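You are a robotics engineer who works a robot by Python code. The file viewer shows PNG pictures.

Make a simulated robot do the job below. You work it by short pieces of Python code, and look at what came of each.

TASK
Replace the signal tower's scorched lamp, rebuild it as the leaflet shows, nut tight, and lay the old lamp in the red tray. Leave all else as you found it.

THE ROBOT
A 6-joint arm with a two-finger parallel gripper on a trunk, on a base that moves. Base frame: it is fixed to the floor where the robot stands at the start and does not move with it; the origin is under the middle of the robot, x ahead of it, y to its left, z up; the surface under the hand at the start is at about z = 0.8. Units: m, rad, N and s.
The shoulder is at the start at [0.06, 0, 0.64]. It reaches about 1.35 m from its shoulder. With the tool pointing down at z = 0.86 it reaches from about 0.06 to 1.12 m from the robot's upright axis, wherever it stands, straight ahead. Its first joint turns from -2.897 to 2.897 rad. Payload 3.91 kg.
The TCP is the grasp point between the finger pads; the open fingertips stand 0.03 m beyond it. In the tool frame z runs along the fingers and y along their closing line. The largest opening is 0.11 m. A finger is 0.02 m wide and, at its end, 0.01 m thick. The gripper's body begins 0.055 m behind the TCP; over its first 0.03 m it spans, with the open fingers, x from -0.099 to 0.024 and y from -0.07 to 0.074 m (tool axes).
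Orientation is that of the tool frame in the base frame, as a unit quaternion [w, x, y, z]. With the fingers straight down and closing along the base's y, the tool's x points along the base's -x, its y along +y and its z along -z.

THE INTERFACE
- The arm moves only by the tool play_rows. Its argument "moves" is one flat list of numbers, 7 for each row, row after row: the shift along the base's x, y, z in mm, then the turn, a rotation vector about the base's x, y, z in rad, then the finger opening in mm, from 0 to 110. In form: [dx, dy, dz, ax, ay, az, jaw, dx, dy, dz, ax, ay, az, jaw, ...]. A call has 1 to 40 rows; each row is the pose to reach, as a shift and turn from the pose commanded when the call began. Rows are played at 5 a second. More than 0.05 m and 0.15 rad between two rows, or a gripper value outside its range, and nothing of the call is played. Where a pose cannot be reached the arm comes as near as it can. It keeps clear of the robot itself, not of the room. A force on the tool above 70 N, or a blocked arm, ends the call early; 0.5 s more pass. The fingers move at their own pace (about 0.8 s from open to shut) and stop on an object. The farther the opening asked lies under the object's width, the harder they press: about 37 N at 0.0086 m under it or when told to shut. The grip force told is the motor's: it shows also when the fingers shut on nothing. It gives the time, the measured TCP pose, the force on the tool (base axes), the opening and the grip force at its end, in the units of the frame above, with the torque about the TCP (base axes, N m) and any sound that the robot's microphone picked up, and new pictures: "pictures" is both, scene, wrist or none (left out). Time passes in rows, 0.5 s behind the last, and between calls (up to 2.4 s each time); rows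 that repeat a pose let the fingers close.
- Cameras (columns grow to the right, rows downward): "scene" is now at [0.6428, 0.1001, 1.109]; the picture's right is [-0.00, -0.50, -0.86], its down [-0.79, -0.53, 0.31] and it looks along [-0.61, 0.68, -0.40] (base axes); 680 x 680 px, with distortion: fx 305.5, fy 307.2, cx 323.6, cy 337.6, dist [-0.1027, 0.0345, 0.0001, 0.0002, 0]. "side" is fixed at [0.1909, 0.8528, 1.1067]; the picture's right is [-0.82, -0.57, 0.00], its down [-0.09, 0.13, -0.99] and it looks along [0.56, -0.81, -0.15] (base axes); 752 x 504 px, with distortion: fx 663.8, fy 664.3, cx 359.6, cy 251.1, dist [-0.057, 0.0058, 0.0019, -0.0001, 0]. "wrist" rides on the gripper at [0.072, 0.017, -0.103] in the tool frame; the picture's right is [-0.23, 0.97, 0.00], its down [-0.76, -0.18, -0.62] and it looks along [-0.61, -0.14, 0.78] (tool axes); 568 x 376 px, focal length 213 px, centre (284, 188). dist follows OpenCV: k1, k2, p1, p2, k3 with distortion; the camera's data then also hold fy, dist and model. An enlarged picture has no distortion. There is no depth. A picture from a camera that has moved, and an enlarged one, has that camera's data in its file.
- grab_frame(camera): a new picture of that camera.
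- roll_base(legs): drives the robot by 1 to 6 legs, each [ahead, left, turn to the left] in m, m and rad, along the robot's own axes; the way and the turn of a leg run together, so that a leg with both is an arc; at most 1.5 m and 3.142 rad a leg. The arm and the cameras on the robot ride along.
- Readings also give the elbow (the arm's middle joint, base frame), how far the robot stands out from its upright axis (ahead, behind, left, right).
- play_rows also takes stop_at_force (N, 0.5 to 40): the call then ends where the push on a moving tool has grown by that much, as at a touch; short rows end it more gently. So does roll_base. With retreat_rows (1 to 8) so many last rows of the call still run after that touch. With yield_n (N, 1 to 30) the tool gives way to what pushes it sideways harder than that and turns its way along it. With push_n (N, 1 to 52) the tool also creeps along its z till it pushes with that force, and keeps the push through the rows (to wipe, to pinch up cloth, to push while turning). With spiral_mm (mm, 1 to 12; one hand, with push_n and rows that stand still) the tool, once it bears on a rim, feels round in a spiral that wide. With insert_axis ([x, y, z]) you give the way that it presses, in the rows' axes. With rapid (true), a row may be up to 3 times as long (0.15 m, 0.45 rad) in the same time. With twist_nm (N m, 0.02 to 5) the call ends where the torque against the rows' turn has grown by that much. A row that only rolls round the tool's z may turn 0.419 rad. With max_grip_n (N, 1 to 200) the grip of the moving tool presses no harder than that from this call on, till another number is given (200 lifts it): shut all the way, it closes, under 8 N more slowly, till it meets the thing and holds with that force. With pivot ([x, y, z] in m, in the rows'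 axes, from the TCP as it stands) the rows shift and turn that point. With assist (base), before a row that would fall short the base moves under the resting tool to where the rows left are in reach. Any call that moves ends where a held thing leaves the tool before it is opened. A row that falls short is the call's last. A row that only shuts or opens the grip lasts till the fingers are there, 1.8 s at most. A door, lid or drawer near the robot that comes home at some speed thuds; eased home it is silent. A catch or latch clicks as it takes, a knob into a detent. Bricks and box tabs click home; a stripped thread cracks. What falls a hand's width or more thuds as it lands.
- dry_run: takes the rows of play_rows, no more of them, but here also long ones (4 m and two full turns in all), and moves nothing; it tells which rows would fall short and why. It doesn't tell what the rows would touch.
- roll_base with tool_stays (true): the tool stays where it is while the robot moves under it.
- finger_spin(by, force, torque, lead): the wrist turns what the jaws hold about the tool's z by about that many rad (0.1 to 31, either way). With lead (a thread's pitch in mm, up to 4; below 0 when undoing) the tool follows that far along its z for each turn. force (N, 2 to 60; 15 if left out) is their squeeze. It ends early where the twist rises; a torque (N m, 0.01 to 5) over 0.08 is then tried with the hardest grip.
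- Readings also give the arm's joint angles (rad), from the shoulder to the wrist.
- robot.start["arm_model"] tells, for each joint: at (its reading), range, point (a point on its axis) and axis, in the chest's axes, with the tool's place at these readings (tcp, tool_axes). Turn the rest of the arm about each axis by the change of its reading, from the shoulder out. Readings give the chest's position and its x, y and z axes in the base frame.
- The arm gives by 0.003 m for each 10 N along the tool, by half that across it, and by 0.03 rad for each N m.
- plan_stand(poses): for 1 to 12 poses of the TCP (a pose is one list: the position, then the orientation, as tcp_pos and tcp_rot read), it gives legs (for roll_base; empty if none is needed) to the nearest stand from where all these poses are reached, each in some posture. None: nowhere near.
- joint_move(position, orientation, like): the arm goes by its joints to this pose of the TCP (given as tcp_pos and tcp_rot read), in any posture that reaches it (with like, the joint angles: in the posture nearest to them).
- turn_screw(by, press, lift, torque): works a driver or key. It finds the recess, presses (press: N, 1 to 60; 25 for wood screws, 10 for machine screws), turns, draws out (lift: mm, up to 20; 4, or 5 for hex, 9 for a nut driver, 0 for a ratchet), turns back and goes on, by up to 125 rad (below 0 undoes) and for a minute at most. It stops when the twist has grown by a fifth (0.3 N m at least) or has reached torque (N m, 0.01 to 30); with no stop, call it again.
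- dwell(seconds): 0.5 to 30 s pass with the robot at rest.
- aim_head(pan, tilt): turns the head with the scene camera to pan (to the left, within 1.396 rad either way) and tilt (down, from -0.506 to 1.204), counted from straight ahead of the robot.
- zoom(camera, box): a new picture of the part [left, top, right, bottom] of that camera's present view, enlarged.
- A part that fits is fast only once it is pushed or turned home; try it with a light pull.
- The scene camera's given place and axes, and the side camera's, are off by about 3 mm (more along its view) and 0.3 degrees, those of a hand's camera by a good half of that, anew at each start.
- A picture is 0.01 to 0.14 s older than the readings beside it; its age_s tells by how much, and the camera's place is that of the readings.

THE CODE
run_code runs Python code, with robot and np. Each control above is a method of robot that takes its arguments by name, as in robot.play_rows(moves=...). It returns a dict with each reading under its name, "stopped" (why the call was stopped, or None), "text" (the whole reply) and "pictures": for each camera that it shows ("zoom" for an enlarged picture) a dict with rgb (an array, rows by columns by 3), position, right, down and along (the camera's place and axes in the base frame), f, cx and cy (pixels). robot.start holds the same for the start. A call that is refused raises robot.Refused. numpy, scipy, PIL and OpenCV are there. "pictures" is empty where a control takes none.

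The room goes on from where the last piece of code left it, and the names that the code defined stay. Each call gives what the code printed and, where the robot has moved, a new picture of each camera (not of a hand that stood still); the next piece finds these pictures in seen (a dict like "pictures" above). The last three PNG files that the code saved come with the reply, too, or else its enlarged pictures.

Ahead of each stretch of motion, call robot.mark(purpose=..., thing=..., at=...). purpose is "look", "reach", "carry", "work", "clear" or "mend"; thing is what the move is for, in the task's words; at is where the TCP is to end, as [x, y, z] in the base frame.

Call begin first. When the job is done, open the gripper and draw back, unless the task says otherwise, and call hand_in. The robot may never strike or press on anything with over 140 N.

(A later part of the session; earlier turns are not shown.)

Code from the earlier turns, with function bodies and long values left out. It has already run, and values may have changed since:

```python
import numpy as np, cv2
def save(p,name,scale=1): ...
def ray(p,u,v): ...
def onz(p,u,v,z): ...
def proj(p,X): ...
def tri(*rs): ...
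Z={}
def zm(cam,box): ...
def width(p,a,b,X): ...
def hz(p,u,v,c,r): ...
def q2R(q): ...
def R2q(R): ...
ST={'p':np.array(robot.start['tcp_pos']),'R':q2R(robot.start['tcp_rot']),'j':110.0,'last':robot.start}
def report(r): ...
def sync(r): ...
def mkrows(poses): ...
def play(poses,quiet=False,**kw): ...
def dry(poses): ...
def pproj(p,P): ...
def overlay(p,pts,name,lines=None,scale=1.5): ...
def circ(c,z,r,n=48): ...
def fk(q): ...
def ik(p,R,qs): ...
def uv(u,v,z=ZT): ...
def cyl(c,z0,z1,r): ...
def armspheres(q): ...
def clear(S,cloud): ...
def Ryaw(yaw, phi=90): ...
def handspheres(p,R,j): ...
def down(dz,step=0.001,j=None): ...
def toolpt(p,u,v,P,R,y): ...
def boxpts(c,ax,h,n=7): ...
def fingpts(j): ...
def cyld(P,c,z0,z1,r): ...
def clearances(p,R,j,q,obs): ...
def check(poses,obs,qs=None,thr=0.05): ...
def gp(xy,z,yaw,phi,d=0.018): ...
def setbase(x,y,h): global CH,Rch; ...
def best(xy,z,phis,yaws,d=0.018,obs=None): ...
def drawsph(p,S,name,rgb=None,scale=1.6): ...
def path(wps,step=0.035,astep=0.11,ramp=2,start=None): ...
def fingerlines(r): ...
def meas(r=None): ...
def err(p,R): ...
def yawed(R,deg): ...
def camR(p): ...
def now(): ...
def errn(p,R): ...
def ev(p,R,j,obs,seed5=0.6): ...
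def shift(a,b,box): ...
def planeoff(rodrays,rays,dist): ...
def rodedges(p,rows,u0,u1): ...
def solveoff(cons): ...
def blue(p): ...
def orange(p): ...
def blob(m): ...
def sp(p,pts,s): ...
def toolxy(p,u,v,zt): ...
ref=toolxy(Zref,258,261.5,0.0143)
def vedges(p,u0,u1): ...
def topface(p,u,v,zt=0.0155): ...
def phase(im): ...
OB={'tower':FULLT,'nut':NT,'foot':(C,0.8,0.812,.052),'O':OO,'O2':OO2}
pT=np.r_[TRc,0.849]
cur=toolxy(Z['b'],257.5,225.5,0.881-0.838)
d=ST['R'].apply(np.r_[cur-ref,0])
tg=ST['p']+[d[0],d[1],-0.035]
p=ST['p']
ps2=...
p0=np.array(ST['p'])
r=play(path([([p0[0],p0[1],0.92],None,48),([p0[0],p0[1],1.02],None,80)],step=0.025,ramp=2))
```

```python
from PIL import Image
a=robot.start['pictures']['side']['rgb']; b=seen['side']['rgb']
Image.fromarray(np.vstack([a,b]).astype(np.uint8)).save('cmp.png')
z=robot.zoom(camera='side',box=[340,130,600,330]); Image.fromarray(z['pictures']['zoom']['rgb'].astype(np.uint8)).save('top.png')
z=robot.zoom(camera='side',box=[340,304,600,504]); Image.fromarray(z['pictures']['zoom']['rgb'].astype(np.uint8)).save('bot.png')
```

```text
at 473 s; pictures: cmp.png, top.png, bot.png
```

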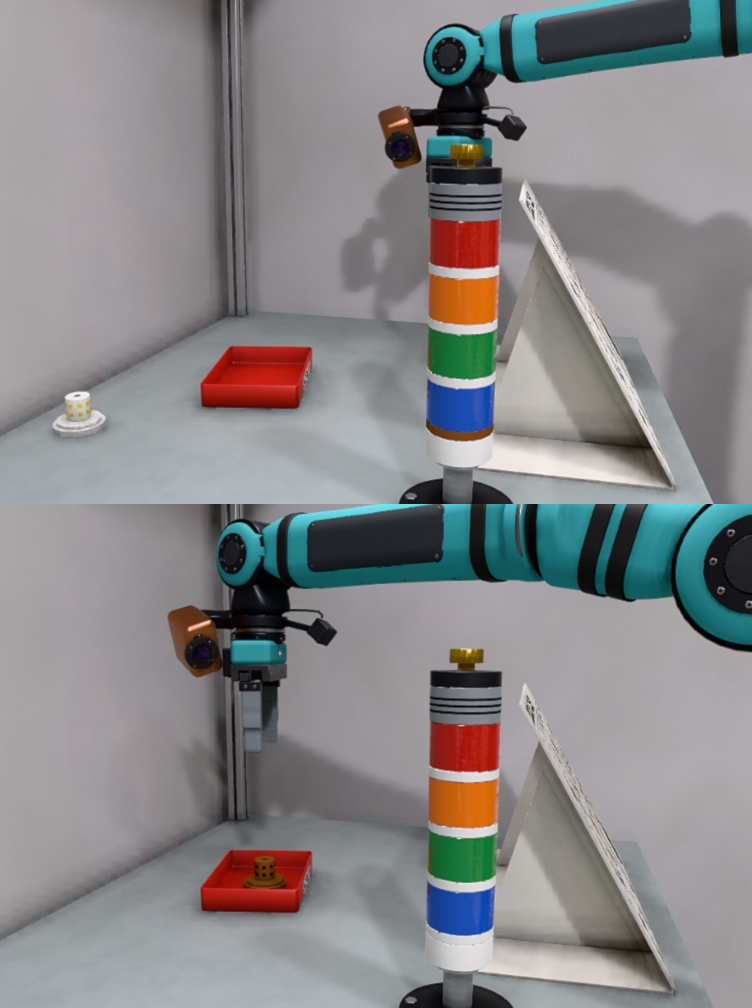

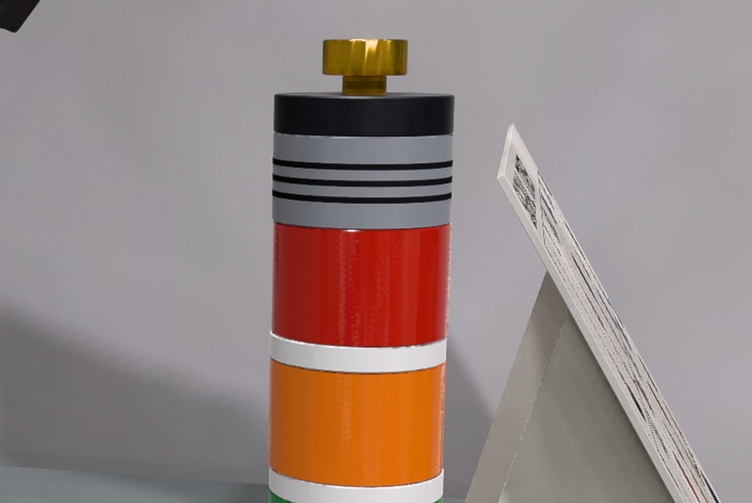

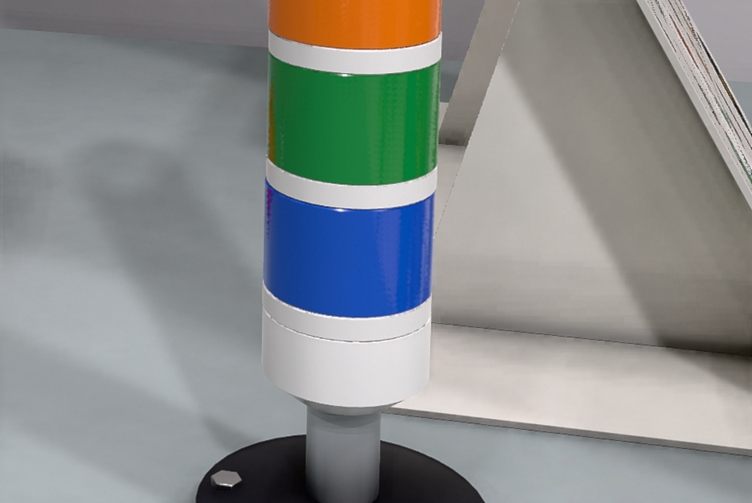

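Request:
hand_in()

```text
Handed in.
```

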